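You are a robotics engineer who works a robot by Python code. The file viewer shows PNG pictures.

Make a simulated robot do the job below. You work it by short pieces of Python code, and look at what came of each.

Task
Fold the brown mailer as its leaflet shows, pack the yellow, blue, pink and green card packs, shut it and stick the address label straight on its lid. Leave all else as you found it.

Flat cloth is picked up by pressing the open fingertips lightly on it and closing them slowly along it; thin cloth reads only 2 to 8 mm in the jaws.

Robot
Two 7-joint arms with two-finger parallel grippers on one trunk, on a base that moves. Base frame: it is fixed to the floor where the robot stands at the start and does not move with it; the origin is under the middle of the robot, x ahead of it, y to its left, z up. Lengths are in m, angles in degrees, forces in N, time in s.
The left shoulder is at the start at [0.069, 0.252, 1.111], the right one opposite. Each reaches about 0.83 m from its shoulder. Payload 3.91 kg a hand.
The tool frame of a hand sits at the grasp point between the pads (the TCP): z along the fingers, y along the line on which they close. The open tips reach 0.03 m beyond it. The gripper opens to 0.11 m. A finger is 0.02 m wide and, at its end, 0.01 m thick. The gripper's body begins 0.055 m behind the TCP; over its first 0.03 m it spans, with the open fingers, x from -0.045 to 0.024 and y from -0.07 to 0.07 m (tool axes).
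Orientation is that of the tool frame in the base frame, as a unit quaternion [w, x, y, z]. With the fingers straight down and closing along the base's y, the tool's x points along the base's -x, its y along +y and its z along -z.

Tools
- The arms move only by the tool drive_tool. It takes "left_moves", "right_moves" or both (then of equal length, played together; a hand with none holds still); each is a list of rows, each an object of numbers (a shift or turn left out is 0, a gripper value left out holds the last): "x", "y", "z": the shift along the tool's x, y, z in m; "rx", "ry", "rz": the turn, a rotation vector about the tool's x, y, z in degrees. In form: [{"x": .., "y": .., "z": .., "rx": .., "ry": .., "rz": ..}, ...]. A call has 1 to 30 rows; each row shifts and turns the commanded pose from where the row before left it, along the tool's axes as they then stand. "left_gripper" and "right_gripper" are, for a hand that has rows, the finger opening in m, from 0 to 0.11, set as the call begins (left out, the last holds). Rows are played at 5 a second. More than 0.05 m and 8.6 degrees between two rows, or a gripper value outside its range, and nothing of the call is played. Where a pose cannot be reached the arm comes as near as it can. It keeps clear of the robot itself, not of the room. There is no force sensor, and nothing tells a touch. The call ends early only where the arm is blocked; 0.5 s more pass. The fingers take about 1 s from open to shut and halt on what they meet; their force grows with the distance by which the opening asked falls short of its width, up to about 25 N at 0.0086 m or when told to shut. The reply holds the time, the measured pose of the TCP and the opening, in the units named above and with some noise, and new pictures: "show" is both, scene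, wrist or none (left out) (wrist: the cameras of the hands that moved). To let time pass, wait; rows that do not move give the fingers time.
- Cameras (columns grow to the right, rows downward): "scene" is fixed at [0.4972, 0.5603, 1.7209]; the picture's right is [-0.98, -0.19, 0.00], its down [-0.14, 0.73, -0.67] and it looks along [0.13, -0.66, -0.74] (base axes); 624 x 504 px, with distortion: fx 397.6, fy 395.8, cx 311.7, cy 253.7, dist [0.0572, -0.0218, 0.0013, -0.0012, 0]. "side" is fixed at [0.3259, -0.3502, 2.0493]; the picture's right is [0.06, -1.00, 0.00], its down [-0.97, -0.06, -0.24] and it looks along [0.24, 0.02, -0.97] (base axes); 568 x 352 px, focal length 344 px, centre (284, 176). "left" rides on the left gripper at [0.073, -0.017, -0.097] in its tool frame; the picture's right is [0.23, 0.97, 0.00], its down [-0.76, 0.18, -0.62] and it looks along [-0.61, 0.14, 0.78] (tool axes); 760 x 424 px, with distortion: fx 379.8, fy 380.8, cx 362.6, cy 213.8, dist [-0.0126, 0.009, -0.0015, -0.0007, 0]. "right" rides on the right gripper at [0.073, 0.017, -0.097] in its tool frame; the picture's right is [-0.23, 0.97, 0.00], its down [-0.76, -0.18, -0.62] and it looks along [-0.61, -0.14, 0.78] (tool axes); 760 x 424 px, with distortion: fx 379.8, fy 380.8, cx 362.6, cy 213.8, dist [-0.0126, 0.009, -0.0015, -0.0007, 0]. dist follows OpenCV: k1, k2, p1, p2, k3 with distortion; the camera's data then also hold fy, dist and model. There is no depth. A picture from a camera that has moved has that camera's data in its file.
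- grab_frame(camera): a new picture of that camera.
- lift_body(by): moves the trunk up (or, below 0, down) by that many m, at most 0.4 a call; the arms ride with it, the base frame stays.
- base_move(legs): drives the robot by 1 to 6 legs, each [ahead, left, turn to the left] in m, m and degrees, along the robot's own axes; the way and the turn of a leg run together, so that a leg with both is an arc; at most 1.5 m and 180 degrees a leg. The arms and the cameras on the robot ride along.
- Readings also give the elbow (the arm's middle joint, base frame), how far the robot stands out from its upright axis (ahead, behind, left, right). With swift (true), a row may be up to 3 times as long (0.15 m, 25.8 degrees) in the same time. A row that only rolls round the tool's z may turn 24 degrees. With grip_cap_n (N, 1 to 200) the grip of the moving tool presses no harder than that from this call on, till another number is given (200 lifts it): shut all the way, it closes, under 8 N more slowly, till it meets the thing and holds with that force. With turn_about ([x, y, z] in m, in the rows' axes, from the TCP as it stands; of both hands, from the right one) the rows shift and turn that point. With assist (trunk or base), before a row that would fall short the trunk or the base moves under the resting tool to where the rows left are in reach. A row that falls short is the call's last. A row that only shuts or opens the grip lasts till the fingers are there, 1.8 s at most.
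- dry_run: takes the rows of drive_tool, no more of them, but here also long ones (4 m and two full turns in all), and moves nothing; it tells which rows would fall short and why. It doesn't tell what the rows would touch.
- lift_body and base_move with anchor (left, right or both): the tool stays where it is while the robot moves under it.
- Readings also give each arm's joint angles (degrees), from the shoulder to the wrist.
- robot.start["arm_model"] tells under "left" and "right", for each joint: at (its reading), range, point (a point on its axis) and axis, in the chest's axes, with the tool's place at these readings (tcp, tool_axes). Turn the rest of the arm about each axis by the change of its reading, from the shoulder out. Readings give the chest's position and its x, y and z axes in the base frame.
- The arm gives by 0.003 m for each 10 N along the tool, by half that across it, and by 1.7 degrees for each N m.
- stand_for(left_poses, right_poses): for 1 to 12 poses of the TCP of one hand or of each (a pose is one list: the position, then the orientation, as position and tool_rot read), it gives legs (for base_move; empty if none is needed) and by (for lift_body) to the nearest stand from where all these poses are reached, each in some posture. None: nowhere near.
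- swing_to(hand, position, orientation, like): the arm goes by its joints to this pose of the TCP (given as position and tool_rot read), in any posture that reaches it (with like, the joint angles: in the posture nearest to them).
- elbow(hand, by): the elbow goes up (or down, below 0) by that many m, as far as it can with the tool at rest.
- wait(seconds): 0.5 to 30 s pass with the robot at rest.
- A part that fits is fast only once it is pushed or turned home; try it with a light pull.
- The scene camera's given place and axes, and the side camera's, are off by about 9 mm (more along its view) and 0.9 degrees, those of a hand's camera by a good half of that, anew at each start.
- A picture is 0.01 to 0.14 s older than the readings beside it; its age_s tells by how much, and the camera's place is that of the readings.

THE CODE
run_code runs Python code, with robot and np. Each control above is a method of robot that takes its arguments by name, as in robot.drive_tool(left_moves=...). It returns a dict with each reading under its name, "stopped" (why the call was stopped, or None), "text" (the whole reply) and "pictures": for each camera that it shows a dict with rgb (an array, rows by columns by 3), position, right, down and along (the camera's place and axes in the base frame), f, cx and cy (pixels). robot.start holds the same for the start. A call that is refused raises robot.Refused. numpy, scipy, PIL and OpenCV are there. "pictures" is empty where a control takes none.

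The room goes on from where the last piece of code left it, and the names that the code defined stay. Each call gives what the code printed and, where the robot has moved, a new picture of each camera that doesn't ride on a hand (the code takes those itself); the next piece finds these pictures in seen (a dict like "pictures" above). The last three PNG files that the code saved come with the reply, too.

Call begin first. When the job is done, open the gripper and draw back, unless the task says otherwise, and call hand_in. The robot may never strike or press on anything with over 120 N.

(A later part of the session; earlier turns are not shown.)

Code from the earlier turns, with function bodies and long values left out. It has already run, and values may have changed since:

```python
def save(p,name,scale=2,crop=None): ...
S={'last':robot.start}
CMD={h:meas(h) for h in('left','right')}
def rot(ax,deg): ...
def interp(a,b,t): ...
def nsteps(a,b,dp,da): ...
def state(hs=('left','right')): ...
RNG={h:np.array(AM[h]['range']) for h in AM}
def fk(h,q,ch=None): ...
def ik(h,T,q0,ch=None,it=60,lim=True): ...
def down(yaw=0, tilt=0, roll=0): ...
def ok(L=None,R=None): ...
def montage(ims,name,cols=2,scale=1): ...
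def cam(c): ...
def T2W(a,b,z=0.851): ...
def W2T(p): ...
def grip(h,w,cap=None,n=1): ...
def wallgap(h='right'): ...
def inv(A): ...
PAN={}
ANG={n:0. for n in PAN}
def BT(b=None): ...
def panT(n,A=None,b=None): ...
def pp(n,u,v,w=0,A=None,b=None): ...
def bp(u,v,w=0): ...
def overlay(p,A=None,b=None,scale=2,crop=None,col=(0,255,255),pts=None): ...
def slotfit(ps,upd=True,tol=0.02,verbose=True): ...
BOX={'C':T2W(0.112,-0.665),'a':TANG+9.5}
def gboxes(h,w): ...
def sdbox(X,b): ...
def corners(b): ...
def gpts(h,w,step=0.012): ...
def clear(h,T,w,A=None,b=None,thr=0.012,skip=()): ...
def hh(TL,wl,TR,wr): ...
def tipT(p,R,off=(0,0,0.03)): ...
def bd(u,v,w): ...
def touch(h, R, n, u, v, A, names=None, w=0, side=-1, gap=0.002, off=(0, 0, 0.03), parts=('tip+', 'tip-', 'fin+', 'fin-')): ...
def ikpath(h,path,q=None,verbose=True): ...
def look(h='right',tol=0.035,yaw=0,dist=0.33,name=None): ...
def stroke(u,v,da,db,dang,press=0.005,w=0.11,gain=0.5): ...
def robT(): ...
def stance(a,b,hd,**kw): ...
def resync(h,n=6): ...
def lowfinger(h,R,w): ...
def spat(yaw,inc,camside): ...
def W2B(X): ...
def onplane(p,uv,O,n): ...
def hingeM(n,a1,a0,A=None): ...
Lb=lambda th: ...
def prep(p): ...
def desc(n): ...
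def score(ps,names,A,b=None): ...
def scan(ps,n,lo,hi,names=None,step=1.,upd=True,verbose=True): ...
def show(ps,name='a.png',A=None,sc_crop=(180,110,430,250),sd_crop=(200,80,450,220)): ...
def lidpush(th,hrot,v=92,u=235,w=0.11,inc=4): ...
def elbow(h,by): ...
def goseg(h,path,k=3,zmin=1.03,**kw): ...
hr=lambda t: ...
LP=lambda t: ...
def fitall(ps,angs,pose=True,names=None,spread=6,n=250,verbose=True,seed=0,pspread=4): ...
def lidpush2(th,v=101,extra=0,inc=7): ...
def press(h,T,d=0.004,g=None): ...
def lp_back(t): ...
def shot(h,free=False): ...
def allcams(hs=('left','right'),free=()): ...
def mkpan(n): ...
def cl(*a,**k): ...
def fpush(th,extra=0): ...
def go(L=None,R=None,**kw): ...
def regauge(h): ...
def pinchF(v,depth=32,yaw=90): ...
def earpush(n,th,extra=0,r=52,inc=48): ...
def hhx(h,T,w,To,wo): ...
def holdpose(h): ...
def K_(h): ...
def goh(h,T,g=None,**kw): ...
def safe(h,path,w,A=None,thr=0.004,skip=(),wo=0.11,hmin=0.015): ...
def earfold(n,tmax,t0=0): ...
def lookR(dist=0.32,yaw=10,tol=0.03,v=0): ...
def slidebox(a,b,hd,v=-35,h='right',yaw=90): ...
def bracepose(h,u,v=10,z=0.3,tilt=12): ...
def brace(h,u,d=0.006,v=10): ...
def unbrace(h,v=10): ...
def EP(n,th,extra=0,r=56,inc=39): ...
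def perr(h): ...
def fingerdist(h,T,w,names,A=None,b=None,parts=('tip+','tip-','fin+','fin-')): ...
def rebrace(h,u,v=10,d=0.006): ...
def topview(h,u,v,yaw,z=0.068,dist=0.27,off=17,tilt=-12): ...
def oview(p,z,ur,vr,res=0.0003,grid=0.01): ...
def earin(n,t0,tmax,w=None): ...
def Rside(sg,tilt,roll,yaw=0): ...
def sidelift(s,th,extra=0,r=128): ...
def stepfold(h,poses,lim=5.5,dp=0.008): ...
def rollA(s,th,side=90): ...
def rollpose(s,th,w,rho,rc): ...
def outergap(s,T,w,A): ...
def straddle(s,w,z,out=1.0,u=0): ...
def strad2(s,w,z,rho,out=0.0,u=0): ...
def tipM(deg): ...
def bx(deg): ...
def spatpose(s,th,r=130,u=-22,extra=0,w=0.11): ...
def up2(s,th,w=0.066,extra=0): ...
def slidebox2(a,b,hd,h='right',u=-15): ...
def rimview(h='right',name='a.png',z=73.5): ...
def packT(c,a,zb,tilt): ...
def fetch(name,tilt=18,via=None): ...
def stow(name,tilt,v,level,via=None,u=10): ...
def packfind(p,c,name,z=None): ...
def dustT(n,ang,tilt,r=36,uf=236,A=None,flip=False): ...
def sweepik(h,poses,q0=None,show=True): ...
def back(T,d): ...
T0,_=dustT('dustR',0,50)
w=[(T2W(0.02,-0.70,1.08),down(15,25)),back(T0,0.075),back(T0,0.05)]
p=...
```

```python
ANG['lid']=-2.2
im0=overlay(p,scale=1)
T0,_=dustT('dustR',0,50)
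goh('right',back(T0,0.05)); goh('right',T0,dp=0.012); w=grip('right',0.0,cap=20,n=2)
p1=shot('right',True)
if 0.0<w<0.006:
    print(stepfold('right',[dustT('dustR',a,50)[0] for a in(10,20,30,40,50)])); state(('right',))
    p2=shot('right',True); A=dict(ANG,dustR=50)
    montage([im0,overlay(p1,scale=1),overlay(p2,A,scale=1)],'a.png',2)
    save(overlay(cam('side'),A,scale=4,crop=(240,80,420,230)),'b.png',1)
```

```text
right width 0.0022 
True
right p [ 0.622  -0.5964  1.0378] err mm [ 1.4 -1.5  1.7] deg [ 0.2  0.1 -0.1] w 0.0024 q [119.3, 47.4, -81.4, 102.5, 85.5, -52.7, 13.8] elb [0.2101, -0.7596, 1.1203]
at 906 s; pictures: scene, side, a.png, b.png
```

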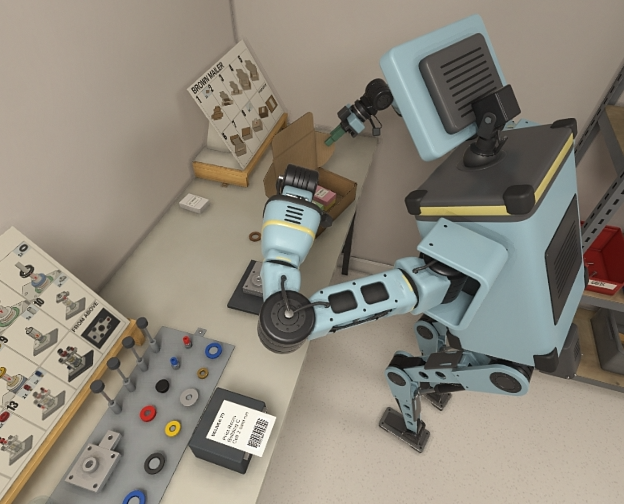

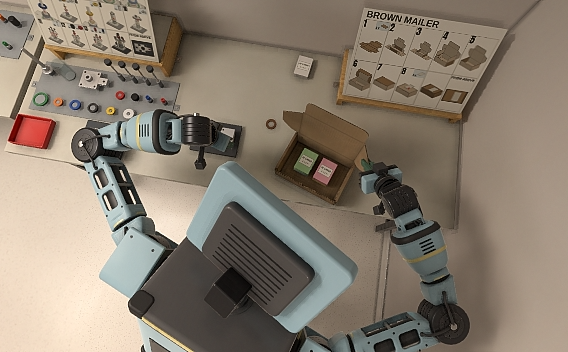

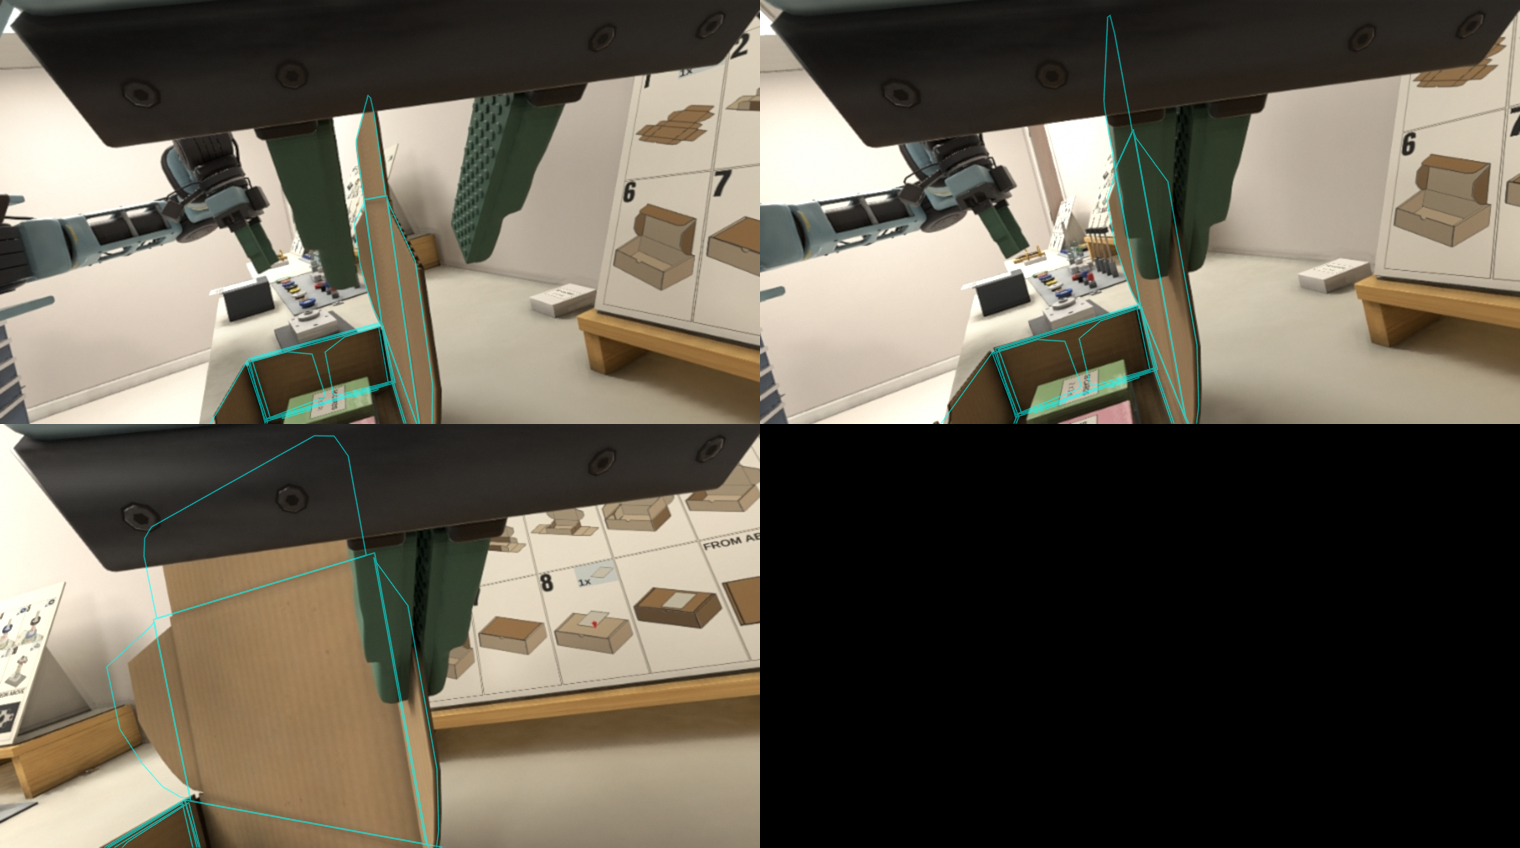

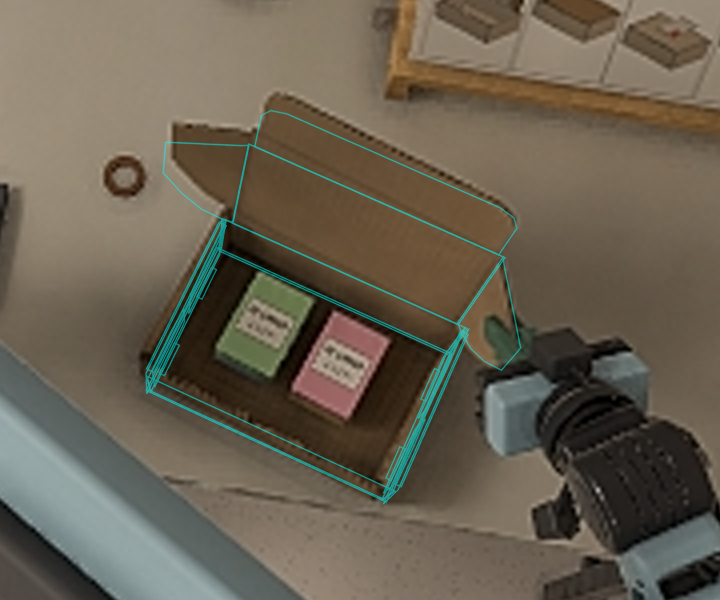

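```python
BOX0=dict(BOX)
def turnbox(b,piv,da):
    R=rot([0,0,1],da); piv=np.array([piv[0],piv[1],b['C'][2]]); return {'C':piv+R@(b['C']-piv),'a':b['a']+da}
piv=pp('lid',236,-105,0)
bN=turnbox(BOX0,piv,-3.8); A=dict(ANG,dustR=46)
pl=shot('left',True)
montage([overlay(cam('side'),A,bN,scale=4,crop=(240,80,420,186)),overlay(p2,A,bN,scale=1)],'a.png',2)
for u in(-35,-15,0):
  for tilt in(0,20,35):
    Tg=tipT(bp(u,112.4,38),Rside(1,tilt,0))
    print(u,tilt,[hh(Tg,0.01,dustT('dustR',a,50)[0],0.003) for a in(90,128)],[c for c in cl('left',Tg,0.04,thr=0.012) if c[0][:3] not in('tip','fin')],ik('left',Tg,S['last']['left_joint angles'])[1])
```

```text
-35 0 [(np.float64(0.086), 'body2', 'body'), (np.float64(-0.024), 'wrist', 'wrist')] [] True
-35 20 [(np.float64(0.087), 'body2', 'body'), (np.float64(-0.021), 'wrist', 'wrist')] [] True
-35 35 [(np.float64(0.096), 'body', 'body'), (np.float64(0.002), 'body2', 'cam')] [] True
-15 0 [(np.float64(0.086), 'body2', 'body'), (np.float64(-0.019), 'wrist', 'wrist')] [] True
-15 20 [(np.float64(0.086), 'body2', 'body'), (np.float64(-0.022), 'wrist', 'wrist')] [] True
-15 35 [(np.float64(0.091), 'body', 'body'), (np.float64(-0.009), 'body2', 'cam')] [] True
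0 0 [(np.float64(0.086), 'body2', 'body'), (np.float64(-0.01), 'wrist', 'wrist')] [] True
0 20 [(np.float64(0.086), 'body2', 'body'), (np.float64(-0.019), 'wrist', 'wrist')] [] True
0 35 [(np.float64(0.09), 'body2', 'body'), (np.float64(-0.013), 'body2', 'cam')] [] True
at 906 s; pictures: a.png
```

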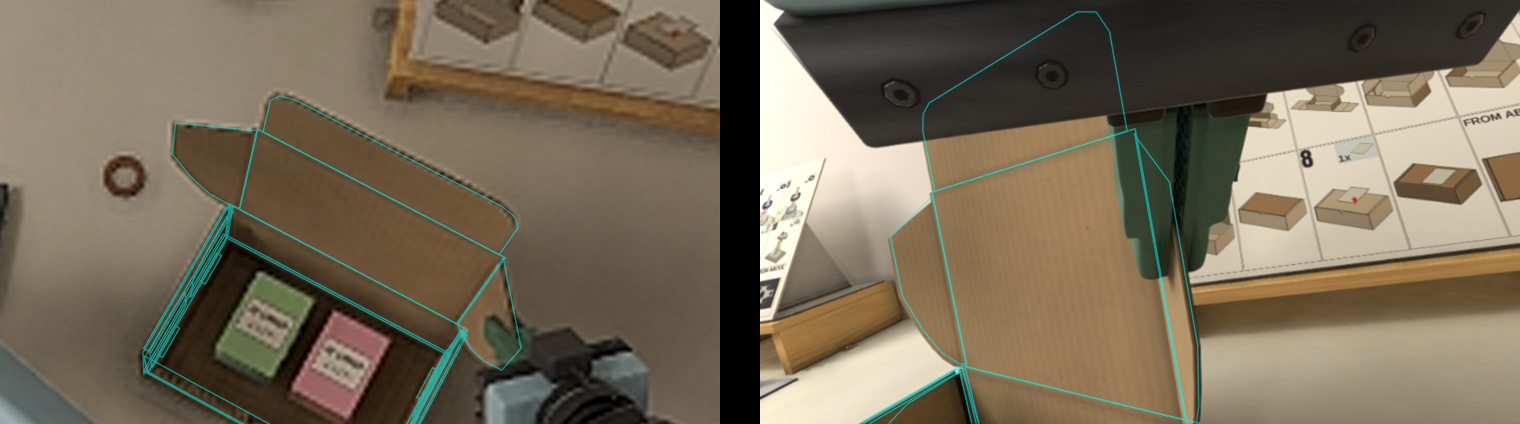

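```python
BOX.update(bN); ANG['dustR']=46
print(PAN['sideL']['poly'][:,:2], W2B(pp('sideL',-55,152,0)))
for roll in(-35,35):
    R=down(BOX['a']-10,8,roll); print(roll,np.round(BT()[1].T@R[:,2],2))
R=down(BOX['a'],8,-35) if (BT()[1].T@down(BOX['a'],8,-35)[:,2])[1]<0 else down(BOX['a'],8,35)
Ts=touch('left',R,'sideL',-55,152,ANG,w=0,gap=0.0)
print(W2B(Ts[0]),[hh(Ts,0.0,dustT('dustR',a,50)[0],0.003) for a in(90,110,128)],cl('left',Ts,0.0,thr=0.02))
w=[(Ts[0]+bd(0,0.03,0.08),Ts[1]),(Ts[0]+bd(0,0.012,0),Ts[1])]
ikpath('left',w+[Ts]); print(safe('left',w,0.0))
```

```text
[[-0.076  0.116]
 [ 0.076  0.116]
 [ 0.076  0.19 ]
 [-0.076  0.19 ]] [-55.  114.5  34.5]
-35 [ 0.04 -0.58 -0.81]
35 [ 0.24  0.54 -0.81]
[-59.1752 139.0398  58.8354] [(np.float64(0.16), 'body', 'body'), (np.float64(0.102), 'body', 'cam'), (np.float64(0.055), 'body', 'cam')] [('tip+', 'front', 12.5), ('tip-', 'front', 9.8), ('fin-', 'front', 12.8), ('tip+', 'eFL', 9.8), ('tip-', 'eFL', 2.5), ('fin-', 'eFL', 12.7), ('tip+', 'sideL', 6.7), ('tip-', 'sideL', 0.1), ('fin-', 'sideL', 9.7), ('tip-', 'spL', 16.4), ('fin-', 'spL', 10.9), ('tip+', 'inL', 10.7), ('tip-', 'inL', 3.0), ('fin-', 'inL', 13.7)]
True [106.  55. -69. 114.  99. -69.  59.] elbow [0.04 0.14 1.08]
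True [ 99.  53. -73. 113.  91. -61.  59.] elbow [0.04 0.13 1.05]
True [ 99.  52. -74. 113.  89. -61.  61.] elbow [0.04 0.12 1.04]
True
at 906 s; pictures: scene, side
```

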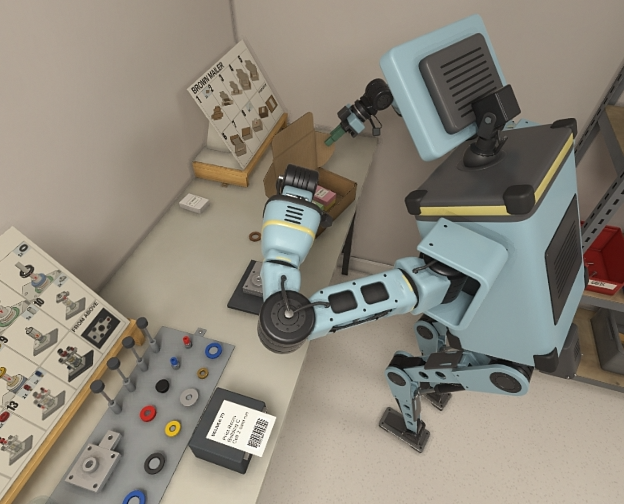

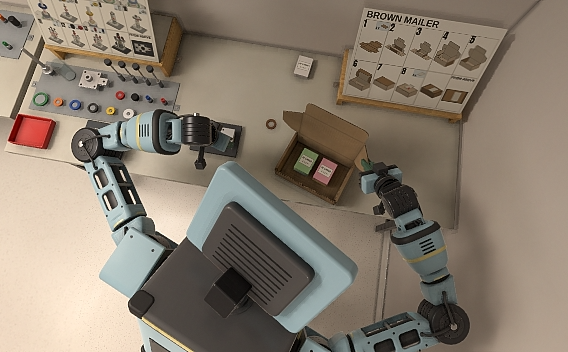

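```python
goh('left',w[0],0.0); goh('left',w[1],dp=0.015); goh('left',Ts,dp=0.003); state(('left',))
Tn=dustT('dustR',46.2,50)[0]; print(np.round((Tn[0]-CMD['right'][0])*1000,1))
path=[dustT('dustR',a,50)[0] for a in(56,68,80,92,104,116,127)]
if ok(R=path):
    print(stepfold('right',path[:3])); p1=shot('right',True)
    print(stepfold('right',path[3:])); state()
    p2=shot('right',True); pl=shot('left',True); A=dict(ANG,dustR=127)
    montage([overlay(p1,dict(ANG,dustR=80),scale=1),overlay(p2,A,scale=1),overlay(pl,A,scale=1),overlay(cam('side'),A,scale=4,crop=(240,90,420,196))],'a.png',2)
```

```text
left p [ 0.6539 -0.2952  0.9103] err mm [ 0.5  0.2 -1.5] deg [ 0.1  0.2 -0.5] w 0.0001 q [97.6, 51.3, -72.4, 112.5, 89.7, -61.8, 59.6] elb [0.6246, 0.1164, 1.0385]
[-0.1 -0.2 -0.2]
True
True
left p [ 0.6534 -0.2956  0.9126] err mm [-0.  -0.2  0.8] deg [ 0.2  0.1 -0.3] w 0.0001 q [97.9, 51.3, -72.7, 112.5, 89.8, -61.7, 59.6] elb [0.6256, 0.1168, 1.0428]
right p [ 0.6532 -0.5261  1.0368] err mm [ 1.5 -0.9  0.7] deg [-0.3 -0.3  0. ] w 0.0024 q [130.3, 8.8, -95.9, 86.6, 58.7, -105.7, 106.6] elb [0.3744, -0.6173, 1.1806]
at 916 s; pictures: scene, side, a.png
```

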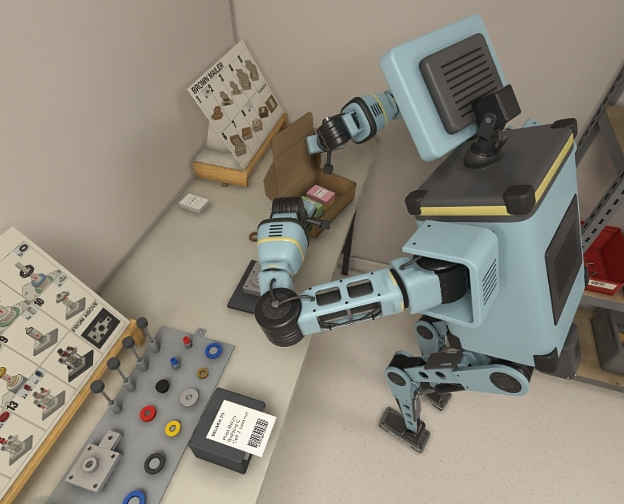

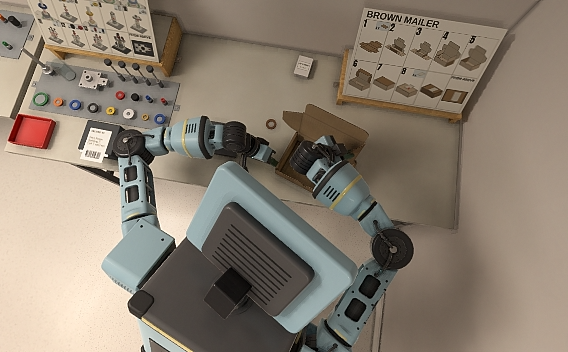

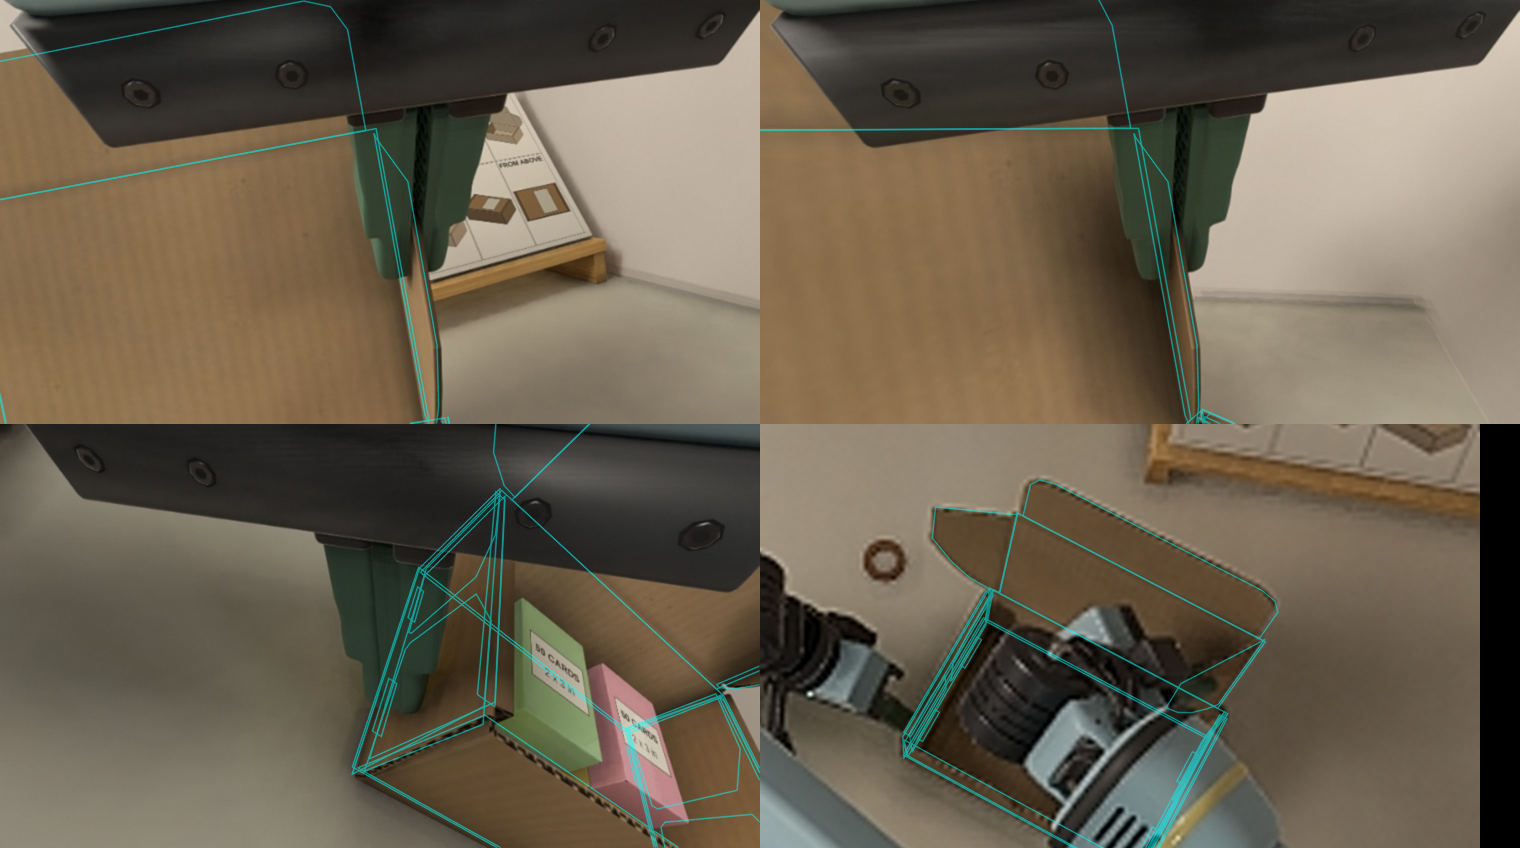

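```python
stepfold('right',[dustT('dustR',a,50)[0] for a in(116,105,94)])
grip('right',0.03,n=2); T=CMD['right']; goh('right',back(T,0.055),dp=0.015)
p=shot('right',True); pl=shot('left',True)
montage([overlay(p,dict(ANG,dustR=a),scale=1) for a in(90,95)]+[overlay(cam('side'),dict(ANG,dustR=94),scale=4,crop=(240,90,420,196))],'a.png',2)
```

```text
right width 0.03 
at 921 s; pictures: scene, side, a.png
```

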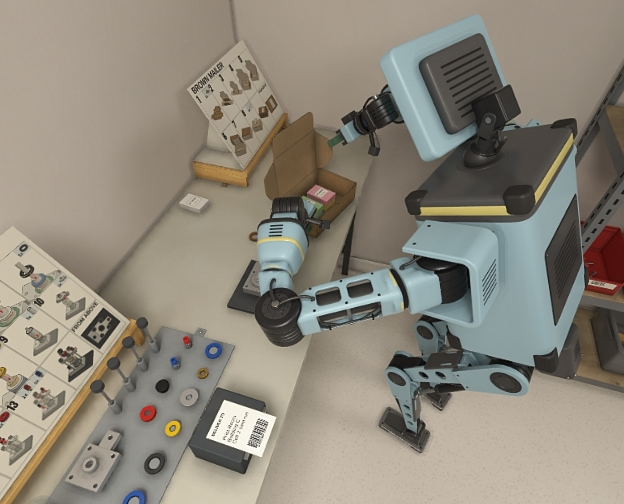

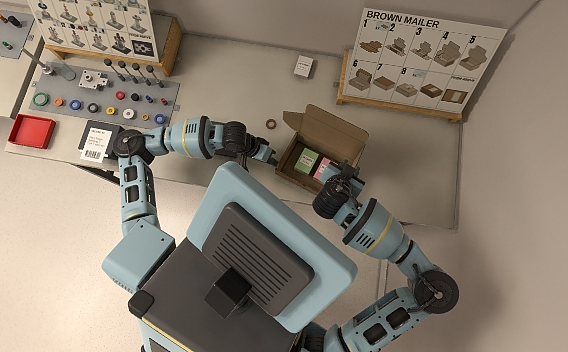

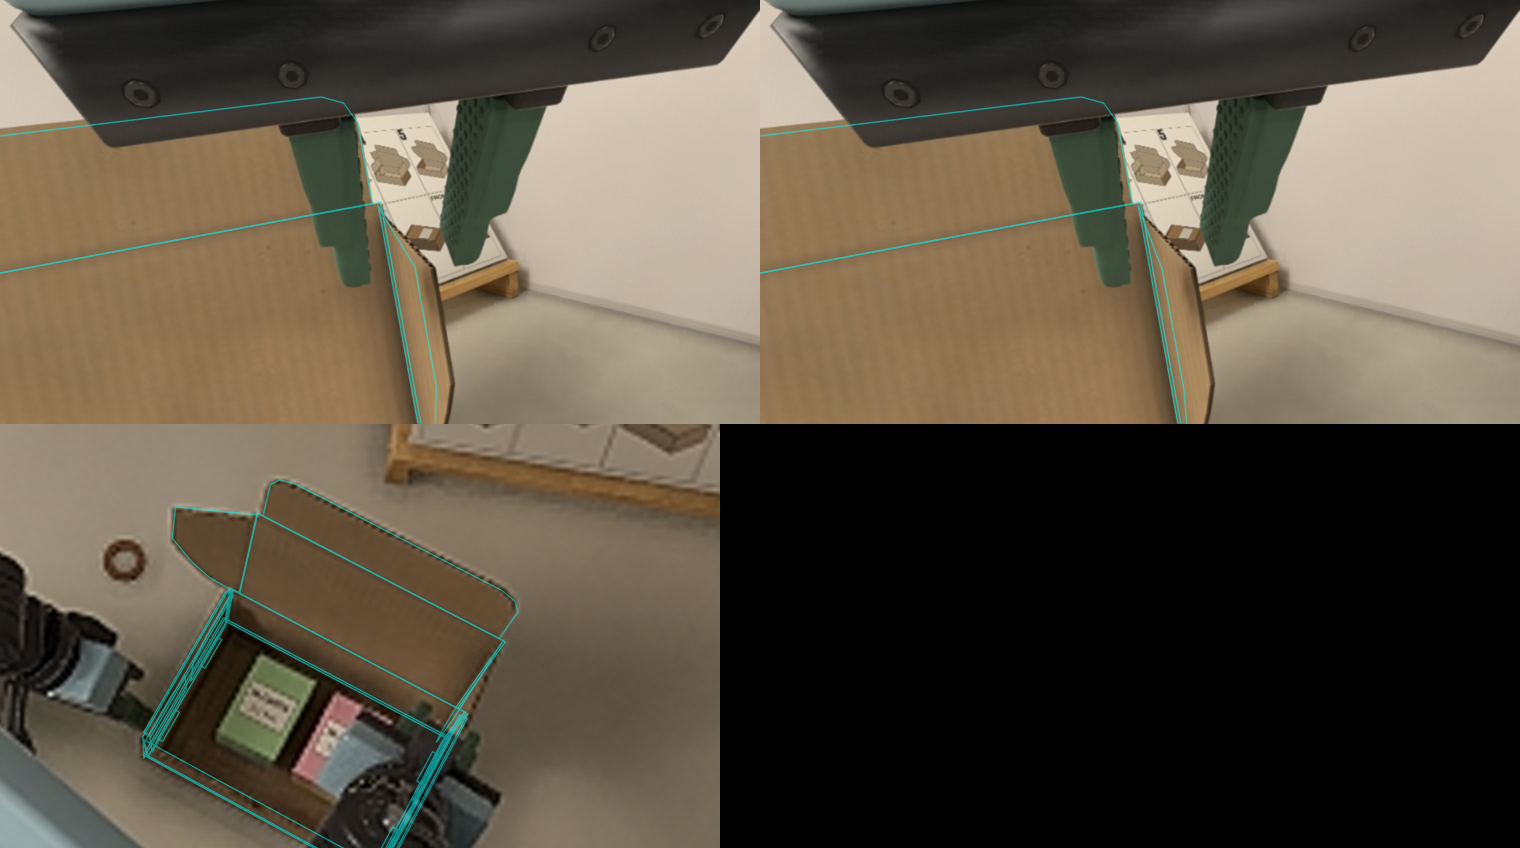

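```python
ANG['dustR']=82.5
def swivel(h,T,q,dz):
    # move in the null space so that the elbow rises by dz
    q=np.array(q,float); z0=fk(h,q)[2][3][2]
    for i in range(200):
        p,R,pts,axs=fk(h,q)
        if abs(pts[3][2]-z0-dz)<0.004: break
        J=np.r_[np.cross(axs,p-pts).T,0.2*axs.T]; nv=np.linalg.svd(J)[2][-1]
        s=np.sign(fk(h,q+nv)[2][3][2]-pts[3][2])*np.sign(z0+dz-pts[3][2]); q,k=ik(h,T,q+s*nv*1.0)
    return q
for tilt,r in((60,42),(65,42),(70,42)):
    T,A=dustT('dustR',142,tilt,r=r); print(tilt,[c for c in cl('right',T,0.004,A,thr=0.02) if not(c[1]=='dustR' and c[0][:3] in('tip','fin'))],hh(Ts,0.0,T,0.003))
    T0=dustT('dustR',82.5,tilt,r=r)[0]; q,k=ik('right',T0,S['last']['right_joint angles'])
    for dz in(0,0.08,0.15):
        q1=swivel('right',T0,q,dz); out=[]
        for a in np.arange(83,143,4.9): q1,k=ik('right',dustT('dustR',a,tilt,r=r)[0],q1)
        print('  ',dz,k,np.round(q1),np.round(W2T(fk('right',q1)[2][3]),2))
```

```text
60 [('tip+', 'lid', 11.0), ('body', 'lid', 8.1), ('body', 'tuck', 0.6)] (np.float64(0.005), 'body', 'cam')
   0 True [ 129.   -3. -101.   73.   56. -115.  115.] [-0.1  -0.57  1.17]
   0.08 True [ 138.   -5. -113.   73.   70. -107.  119.] [-0.11 -0.56  1.21]
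   0.15 True [ 148.  -12. -129.   73.   87.  -94.  122.] [-0.12 -0.52  1.26]
65 [('tip+', 'lid', 11.4), ('body', 'lid', 9.3), ('body', 'tuck', 4.0)] (np.float64(0.006), 'body', 'cam')
   0 True [ 131.   -4. -106.   74.   55. -115.  116.] [-0.1  -0.56  1.17]
   0.08 True [ 136.   -6. -113.   74.   64. -110.  120.] [-0.1  -0.55  1.2 ]
   0.15 True [ 146.  -12. -129.   74.   82.  -98.  124.] [-0.12 -0.52  1.25]
70 [('tip+', 'lid', 11.9), ('body', 'lid', 10.9), ('body', 'tuck', 7.9)] (np.float64(0.009), 'body2', 'wrist')
   0 True [ 132.   -6. -110.   74.   55. -115.  118.] [-0.1  -0.55  1.18]
   0.08 True [ 133.   -7. -112.   74.   58. -114.  120.] [-0.1  -0.55  1.19]
   0.15 True [ 144.  -13. -128.   74.   76. -102.  125.] [-0.11 -0.51  1.23]
at 921 s; pictures: none, as the robot has not moved
```

```python
T142=dustT('dustR',142,68,r=42)[0]
R=down(BOX['a'],8,-52); Ts2=touch('left',R,'sideL',-55,150,ANG,w=0,gap=0.0)
print(hh(Ts2,0.0,T142,0.003),[c for c in cl('left',Ts2,0.0,thr=0.025) if c[0][:3] not in('tip','fin')])
w=[(CMD['left'][0]+bd(0,0.012,0),CMD['left'][1]),(Ts2[0]+bd(0,0.012,0),Ts2[1])]
ikpath('left',w+[Ts2])
if ok(L=w+[Ts2]):
    goh('left',w,dp=0.015); goh('left',Ts2,dp=0.003); state(('left',))
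T0=dustT('dustR',82.5,68,r=42)[0]
if safe('right',[back(T0,0.045)],0.03):
    goh('right',back(T0,0.045)); elbow('right',0.1); print(wallgap())
    p=shot('right',True); save(overlay(p,scale=1.3),'a.png',1)
    path=[dustT('dustR',a,68,r=42)[0] for a in(95,107,119,130,141)]
    print(ok(R=[T0]+path))
```

```text
(np.float64(0.038), 'body', 'cam') []
True [ 98.  53. -72. 113.  90. -61.  59.] elbow [0.03 0.13 1.04]
True [ 87.  58. -67. 111. 105. -48.  43.] elbow [0.01 0.16 1.02]
True [ 88.  56. -68. 111. 103. -47.  45.] elbow [0.01 0.15 1.02]
left p [ 0.6556 -0.2909  0.9032] err mm [ 0.3  0.8 -0.6] deg [-0.1 -0.1 -0.2] w 0.0001 q [87.0, 55.9, -66.5, 110.9, 102.6, -48.1, 44.5] elb [0.6063, 0.1463, 1.0121]
elbow None [-0.252 -0.746  1.262] [154.1, 34.4, -122.4, 130.9, 35.7, -67.0, 109.2]
0.204
True
at 926 s; pictures: scene, side, a.png
```

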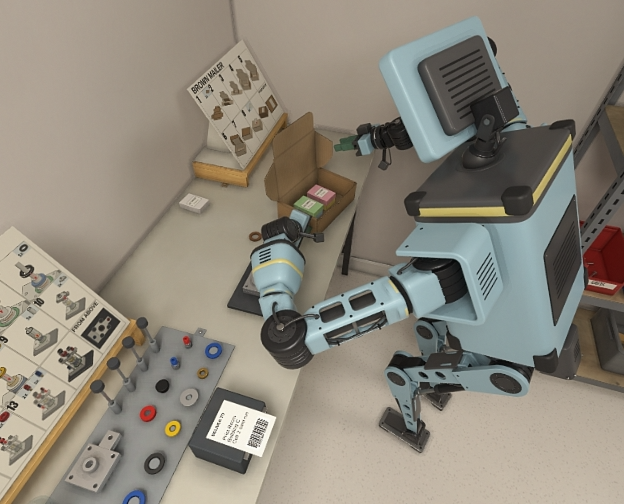

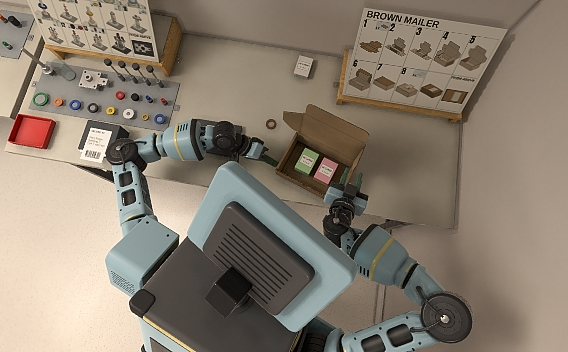

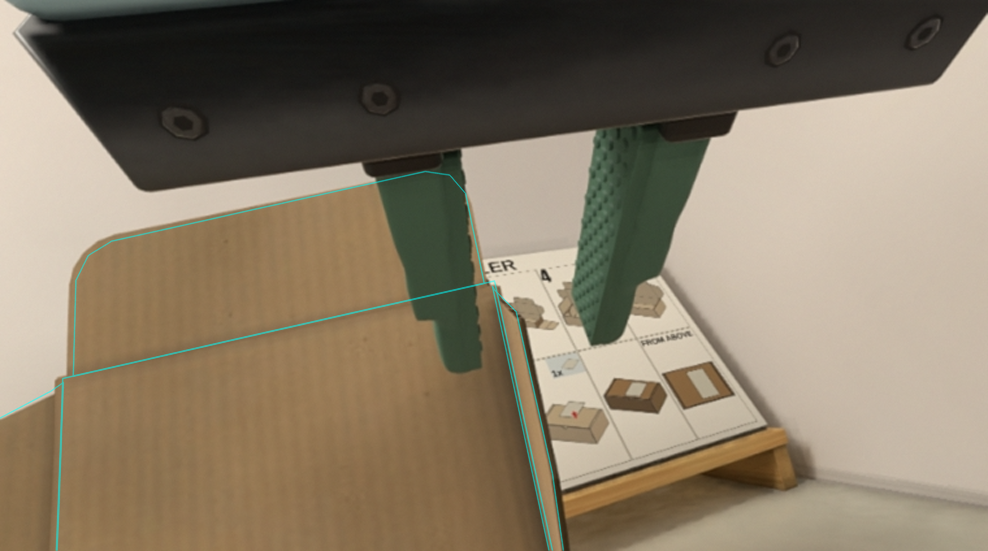

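```python
goh('right',T0,dp=0.012); w=grip('right',0.0,cap=20,n=2)
print(stepfold('right',path)); state(('right',))
p2=shot('right',True); s1=cam('side')
stepfold('right',[dustT('dustR',a,68,r=42)[0] for a in(130,118,106,95)])
grip('right',0.03,n=2); T=CMD['right']; goh('right',back(T,0.045),dp=0.015)
p=shot('right',True)
montage([overlay(p2,dict(ANG,dustR=141),scale=1),overlay(s1,dict(ANG,dustR=141),scale=4,crop=(240,90,420,196))]+[overlay(p,dict(ANG,dustR=a),scale=1) for a in(90,95)],'a.png',2)
```

```text
right width 0.0021 
True
right p [ 0.6625 -0.5104  1.0305] err mm [ 0.2 -0.6  2.7] deg [ 0.1 -0.1  0.9] w 0.0024 q [139.5, -7.8, -118.2, 75.4, 67.0, -107.0, 121.6] elb [0.4012, -0.529, 1.2159]
right width 0.0302
at 939 s; pictures: scene, side, a.png
```

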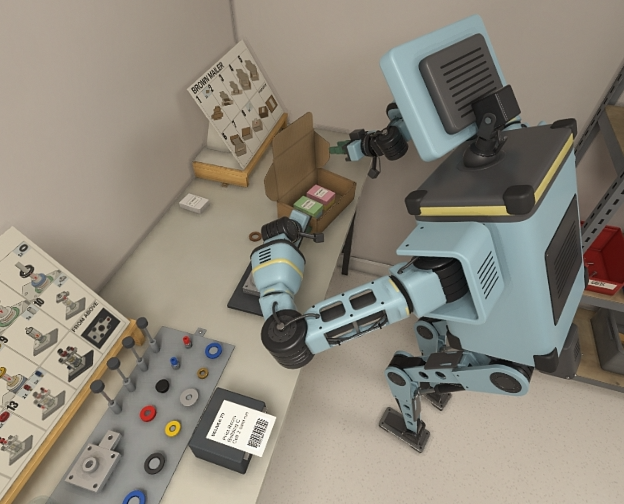

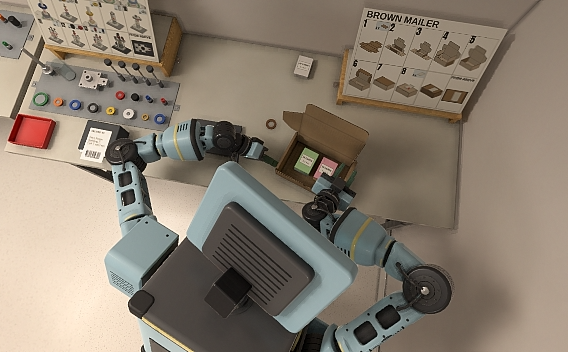

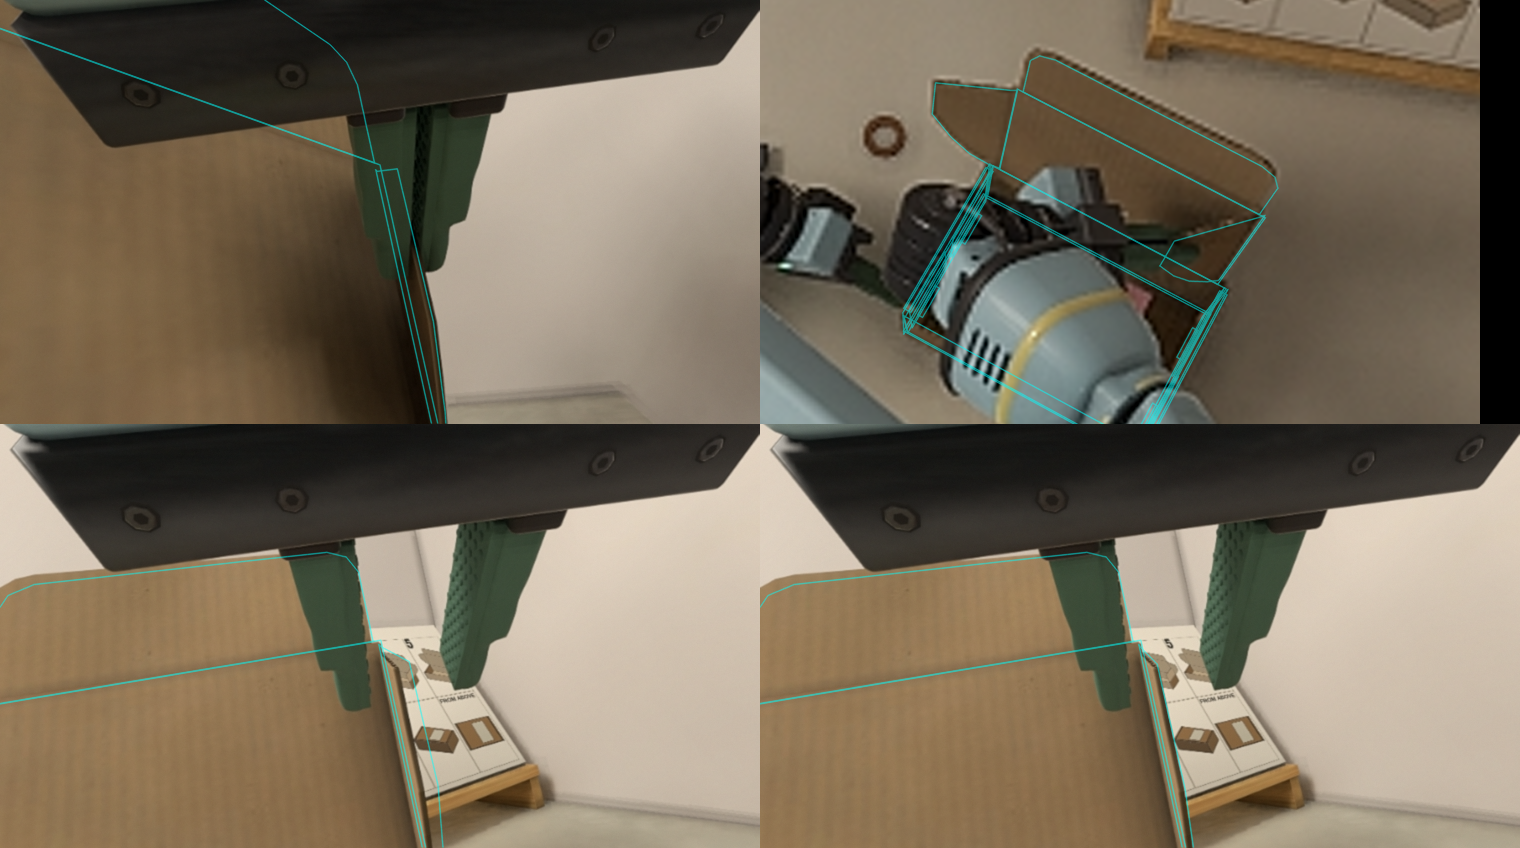

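```python
ANG['dustR']=96
# left hand away from the stop, to the left flap
T0=dustT('dustL',11,66,r=42)[0]
wl=[(CMD['left'][0]+bd(0,0.02,0),CMD['left'][1]),(CMD['left'][0]+bd(0,0.06,0.11),CMD['left'][1]),(T2W(0.17,-0.2,1.07),down(BOX['a']-40,45)),back(T0,0.05)]
ikpath('left',wl); sl=ok(L=wl[:1]); 
R=down(BOX['a'],8,50); Tr=touch('right',R,'sideR',-55,-150,ANG,w=0,gap=0.0)
wr=[(bp(-70,-170,170),down(BOX['a'],40,15)),(Tr[0]+bd(0,-0.03,0.06),Tr[1]),(Tr[0]+bd(0,-0.012,0),Tr[1])]
ikpath('right',wr+[Tr]); print(hh(dustT('dustL',141,66,r=42)[0],0.003,Tr,0.0))
goh('left',wl[0],dp=0.012)
if safe('left',wl[1:],0.035): goh('left',wl[1:],0.035); state(('left',))
print(safe('right',wr,0.03))
p=shot('left',True); save(overlay(p,scale=1.3),'a.png',1)
```

```text
True [ 86.  59. -66. 111. 106. -49.  41.] elbow [0.01 0.16 1.02]
True [ 96.  64. -59. 111. 116. -60.  44.] elbow [0.   0.18 1.06]
True [107.  65. -59. 121.  84. -67.  17.] elbow [0.   0.19 1.1 ]
True [ 98.  47. -52.  77. 124. -71. -53.] elbow [0.05 0.1  1.04]
True [ 151.   51. -116.  134.   63.  -59.   97.] elbow [-0.32 -0.8   1.23]
True [ 129.   60. -108.  110.  130.  -41.   31.] elbow [-0.34 -0.83  1.14]
True [ 123.   57. -110.  109.  128.  -33.   28.] elbow [-0.32 -0.82  1.12]
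True [ 123.   55. -111.  109.  127.  -32.   30.] elbow [-0.31 -0.82  1.12]
(np.float64(0.033), 'cam', 'body')
left p [ 0.7976 -0.2788  1.0458] err mm [-0.8 -0.2 -1.7] deg [ 0.1 -0.1 -0.4] w 0.0351 q [95.6, 45.1, -48.5, 76.5, 122.0, -72.1, -53.1] elb [0.6322, 0.086, 1.0375]
NOT CLEAR [('tip+', 'sideR', 1.6)]
False
at 944 s; pictures: scene, side, a.png
```

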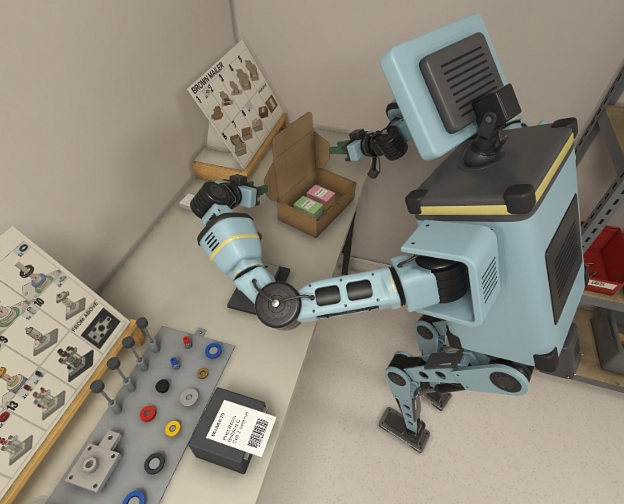

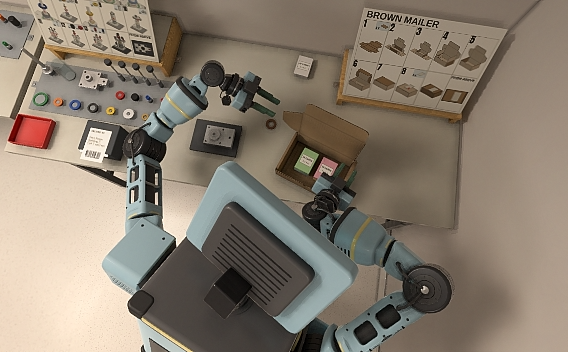

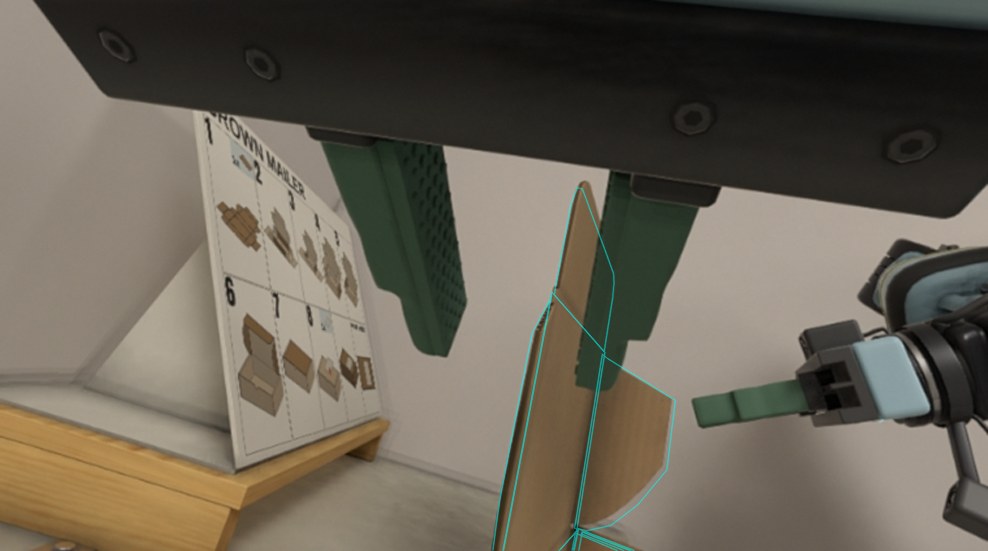

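```python
if safe('right',wr,0.0):
    goh('right',wr[:2],0.0); goh('right',wr[2],dp=0.015); goh('right',Tr,dp=0.003); state(('right',)); print(wallgap())
    goh('left',T0,dp=0.012); w=grip('left',0.0,cap=20,n=2)
    if 0<w<0.006:
        print(stepfold('left',[dustT('dustL',a,66,r=42)[0] for a in(22,34,46,58,70,80)])); elbow('left',0.1); state(('left',))
        path=[dustT('dustL',a,66,r=42)[0] for a in(92,104,116,128,140)]; print(ok(L=path)); ikpath('left',path)
        print([c for c in cl('left',path[-1],0.003,dict(ANG,dustL=140),thr=0.02) if not(c[1]=='dustL' and c[0][:3] in('tip','fin'))])
        p=shot('left',True); pr=shot('right',True); A=dict(ANG,dustL=80)
        montage([overlay(p,A,scale=1),overlay(pr,A,scale=1),overlay(cam('side'),A,scale=4,crop=(240,90,420,196))],'a.png',2)
```

```text
right p [ 0.5296 -0.5498  0.9073] err mm [ 0.  -0.4  2.7] deg [-0.1 -0.2 -0.1] w 0.0002 q [120.9, 55.8, -106.7, 109.5, 123.6, -33.9, 33.0] elb [0.1658, -0.7794, 1.1068]
0.128
left width 0.0021 
True
elbow None [0.075 0.057 1.129] [122.2, 40.5, -93.1, 123.4, 30.2, -74.7, 84.9]
left p [ 0.7127 -0.3497  1.0292] err mm [ 1.   0.2 -1.7] deg [-0.2 -0.8  0.3] w 0.0021 q [122.2, 40.5, -93.1, 123.4, 30.2, -74.7, 84.9] elb [0.6561, 0.0479, 1.1295]
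True
True [123.  31. -93. 120.  31. -90.  92.] elbow [0.08 0.01 1.13]
True [ 123.   22.  -93.  113.   33. -103.   99.] elbow [ 0.08 -0.05  1.13]
True [ 122.   14.  -93.  103.   35. -112.  103.] elbow [ 0.08 -0.1   1.13]
True [ 127.    5.  -99.   90.   45. -115.  112.] elbow [ 0.06 -0.14  1.16]
True [ 131.   -4. -107.   75.   56. -115.  118.] elbow [ 0.04 -0.19  1.18]
[('tip-', 'lid', 13.2), ('body', 'lid', 13.9), ('body', 'tuck', 9.1), ('body2', 'dustR', 19.6)]
at 959 s; pictures: scene, side, a.png
```

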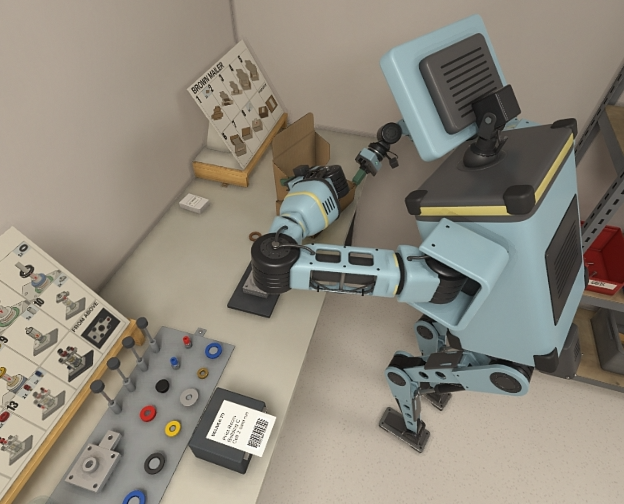

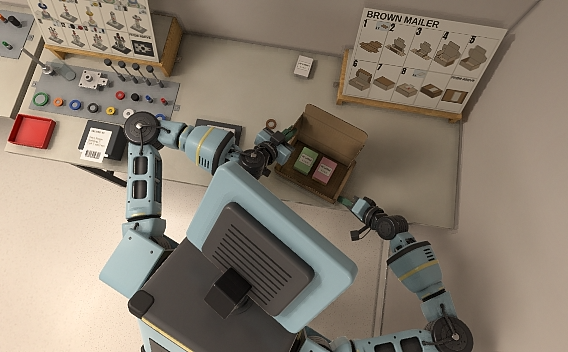

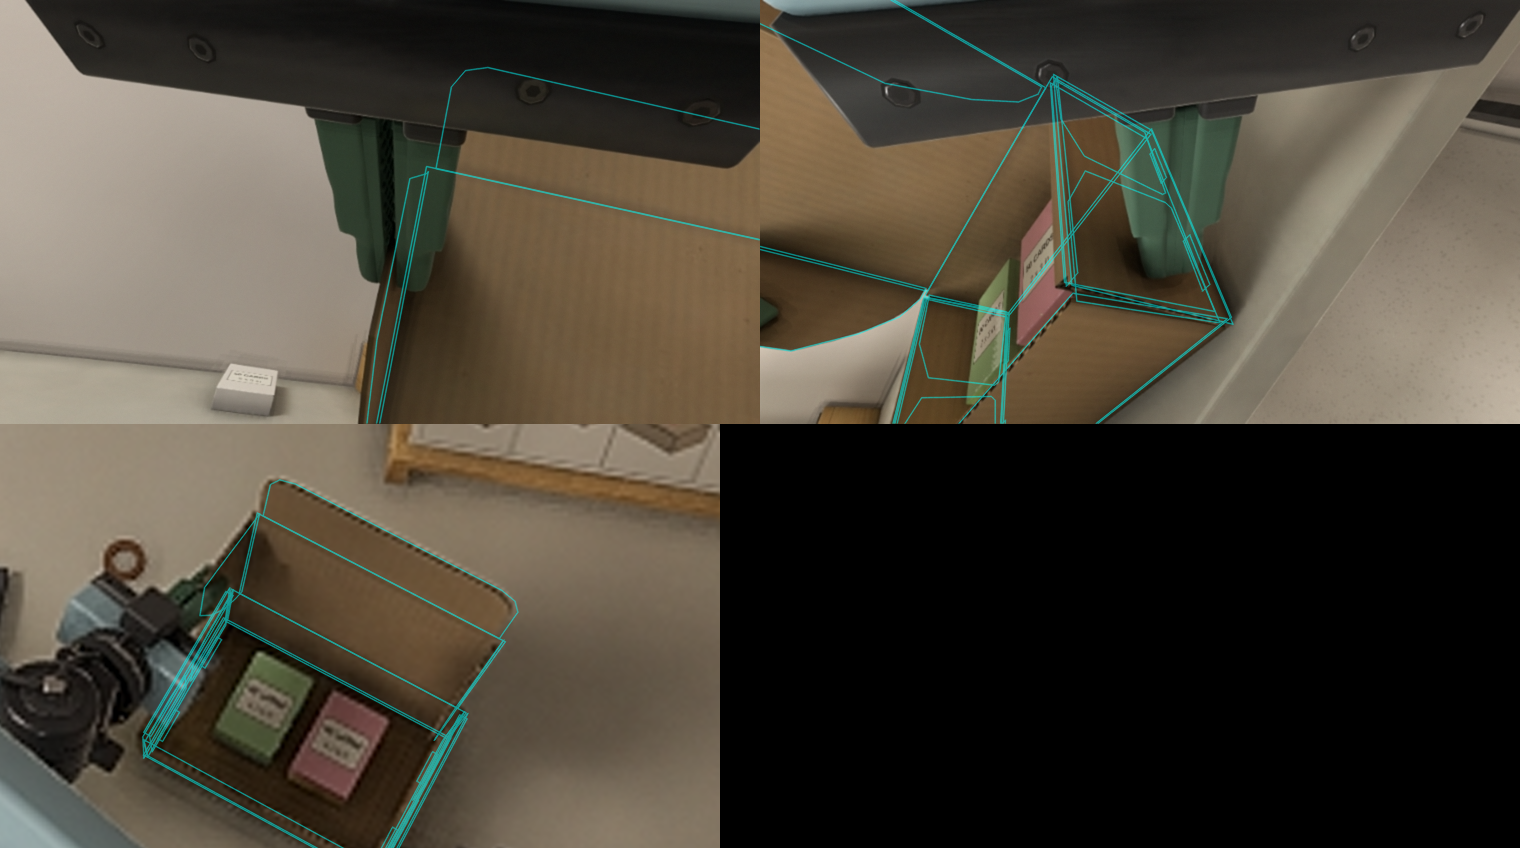

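```python
path=[dustT('dustL',a,66,r=42)[0] for a in(92,104,116,128,141)]
print(stepfold('left',path)); state(('left',))
p2=shot('left',True); s1=cam('side')
stepfold('left',[dustT('dustL',a,66,r=42)[0] for a in(130,118,106,95)])
grip('left',0.03,n=2); T=CMD['left']; goh('left',back(T,0.045),dp=0.015)
p=shot('left',True)
montage([overlay(p2,dict(ANG,dustL=141),scale=1),overlay(s1,dict(ANG,dustL=141),scale=4,crop=(240,90,420,196))]+[overlay(p,dict(ANG,dustL=a),scale=1) for a in(90,95)],'a.png',2)
```

```text
True
left p [ 0.7082 -0.42    1.0307] err mm [1.8 0.1 1.9] deg [-0.5 -0.2 -0.8] w 0.0022 q [131.8, -3.8, -107.2, 75.0, 56.3, -114.9, 118.1] elb [0.589, -0.1951, 1.1787]
left width 0.0303
at 969 s; pictures: scene, side, a.png
```

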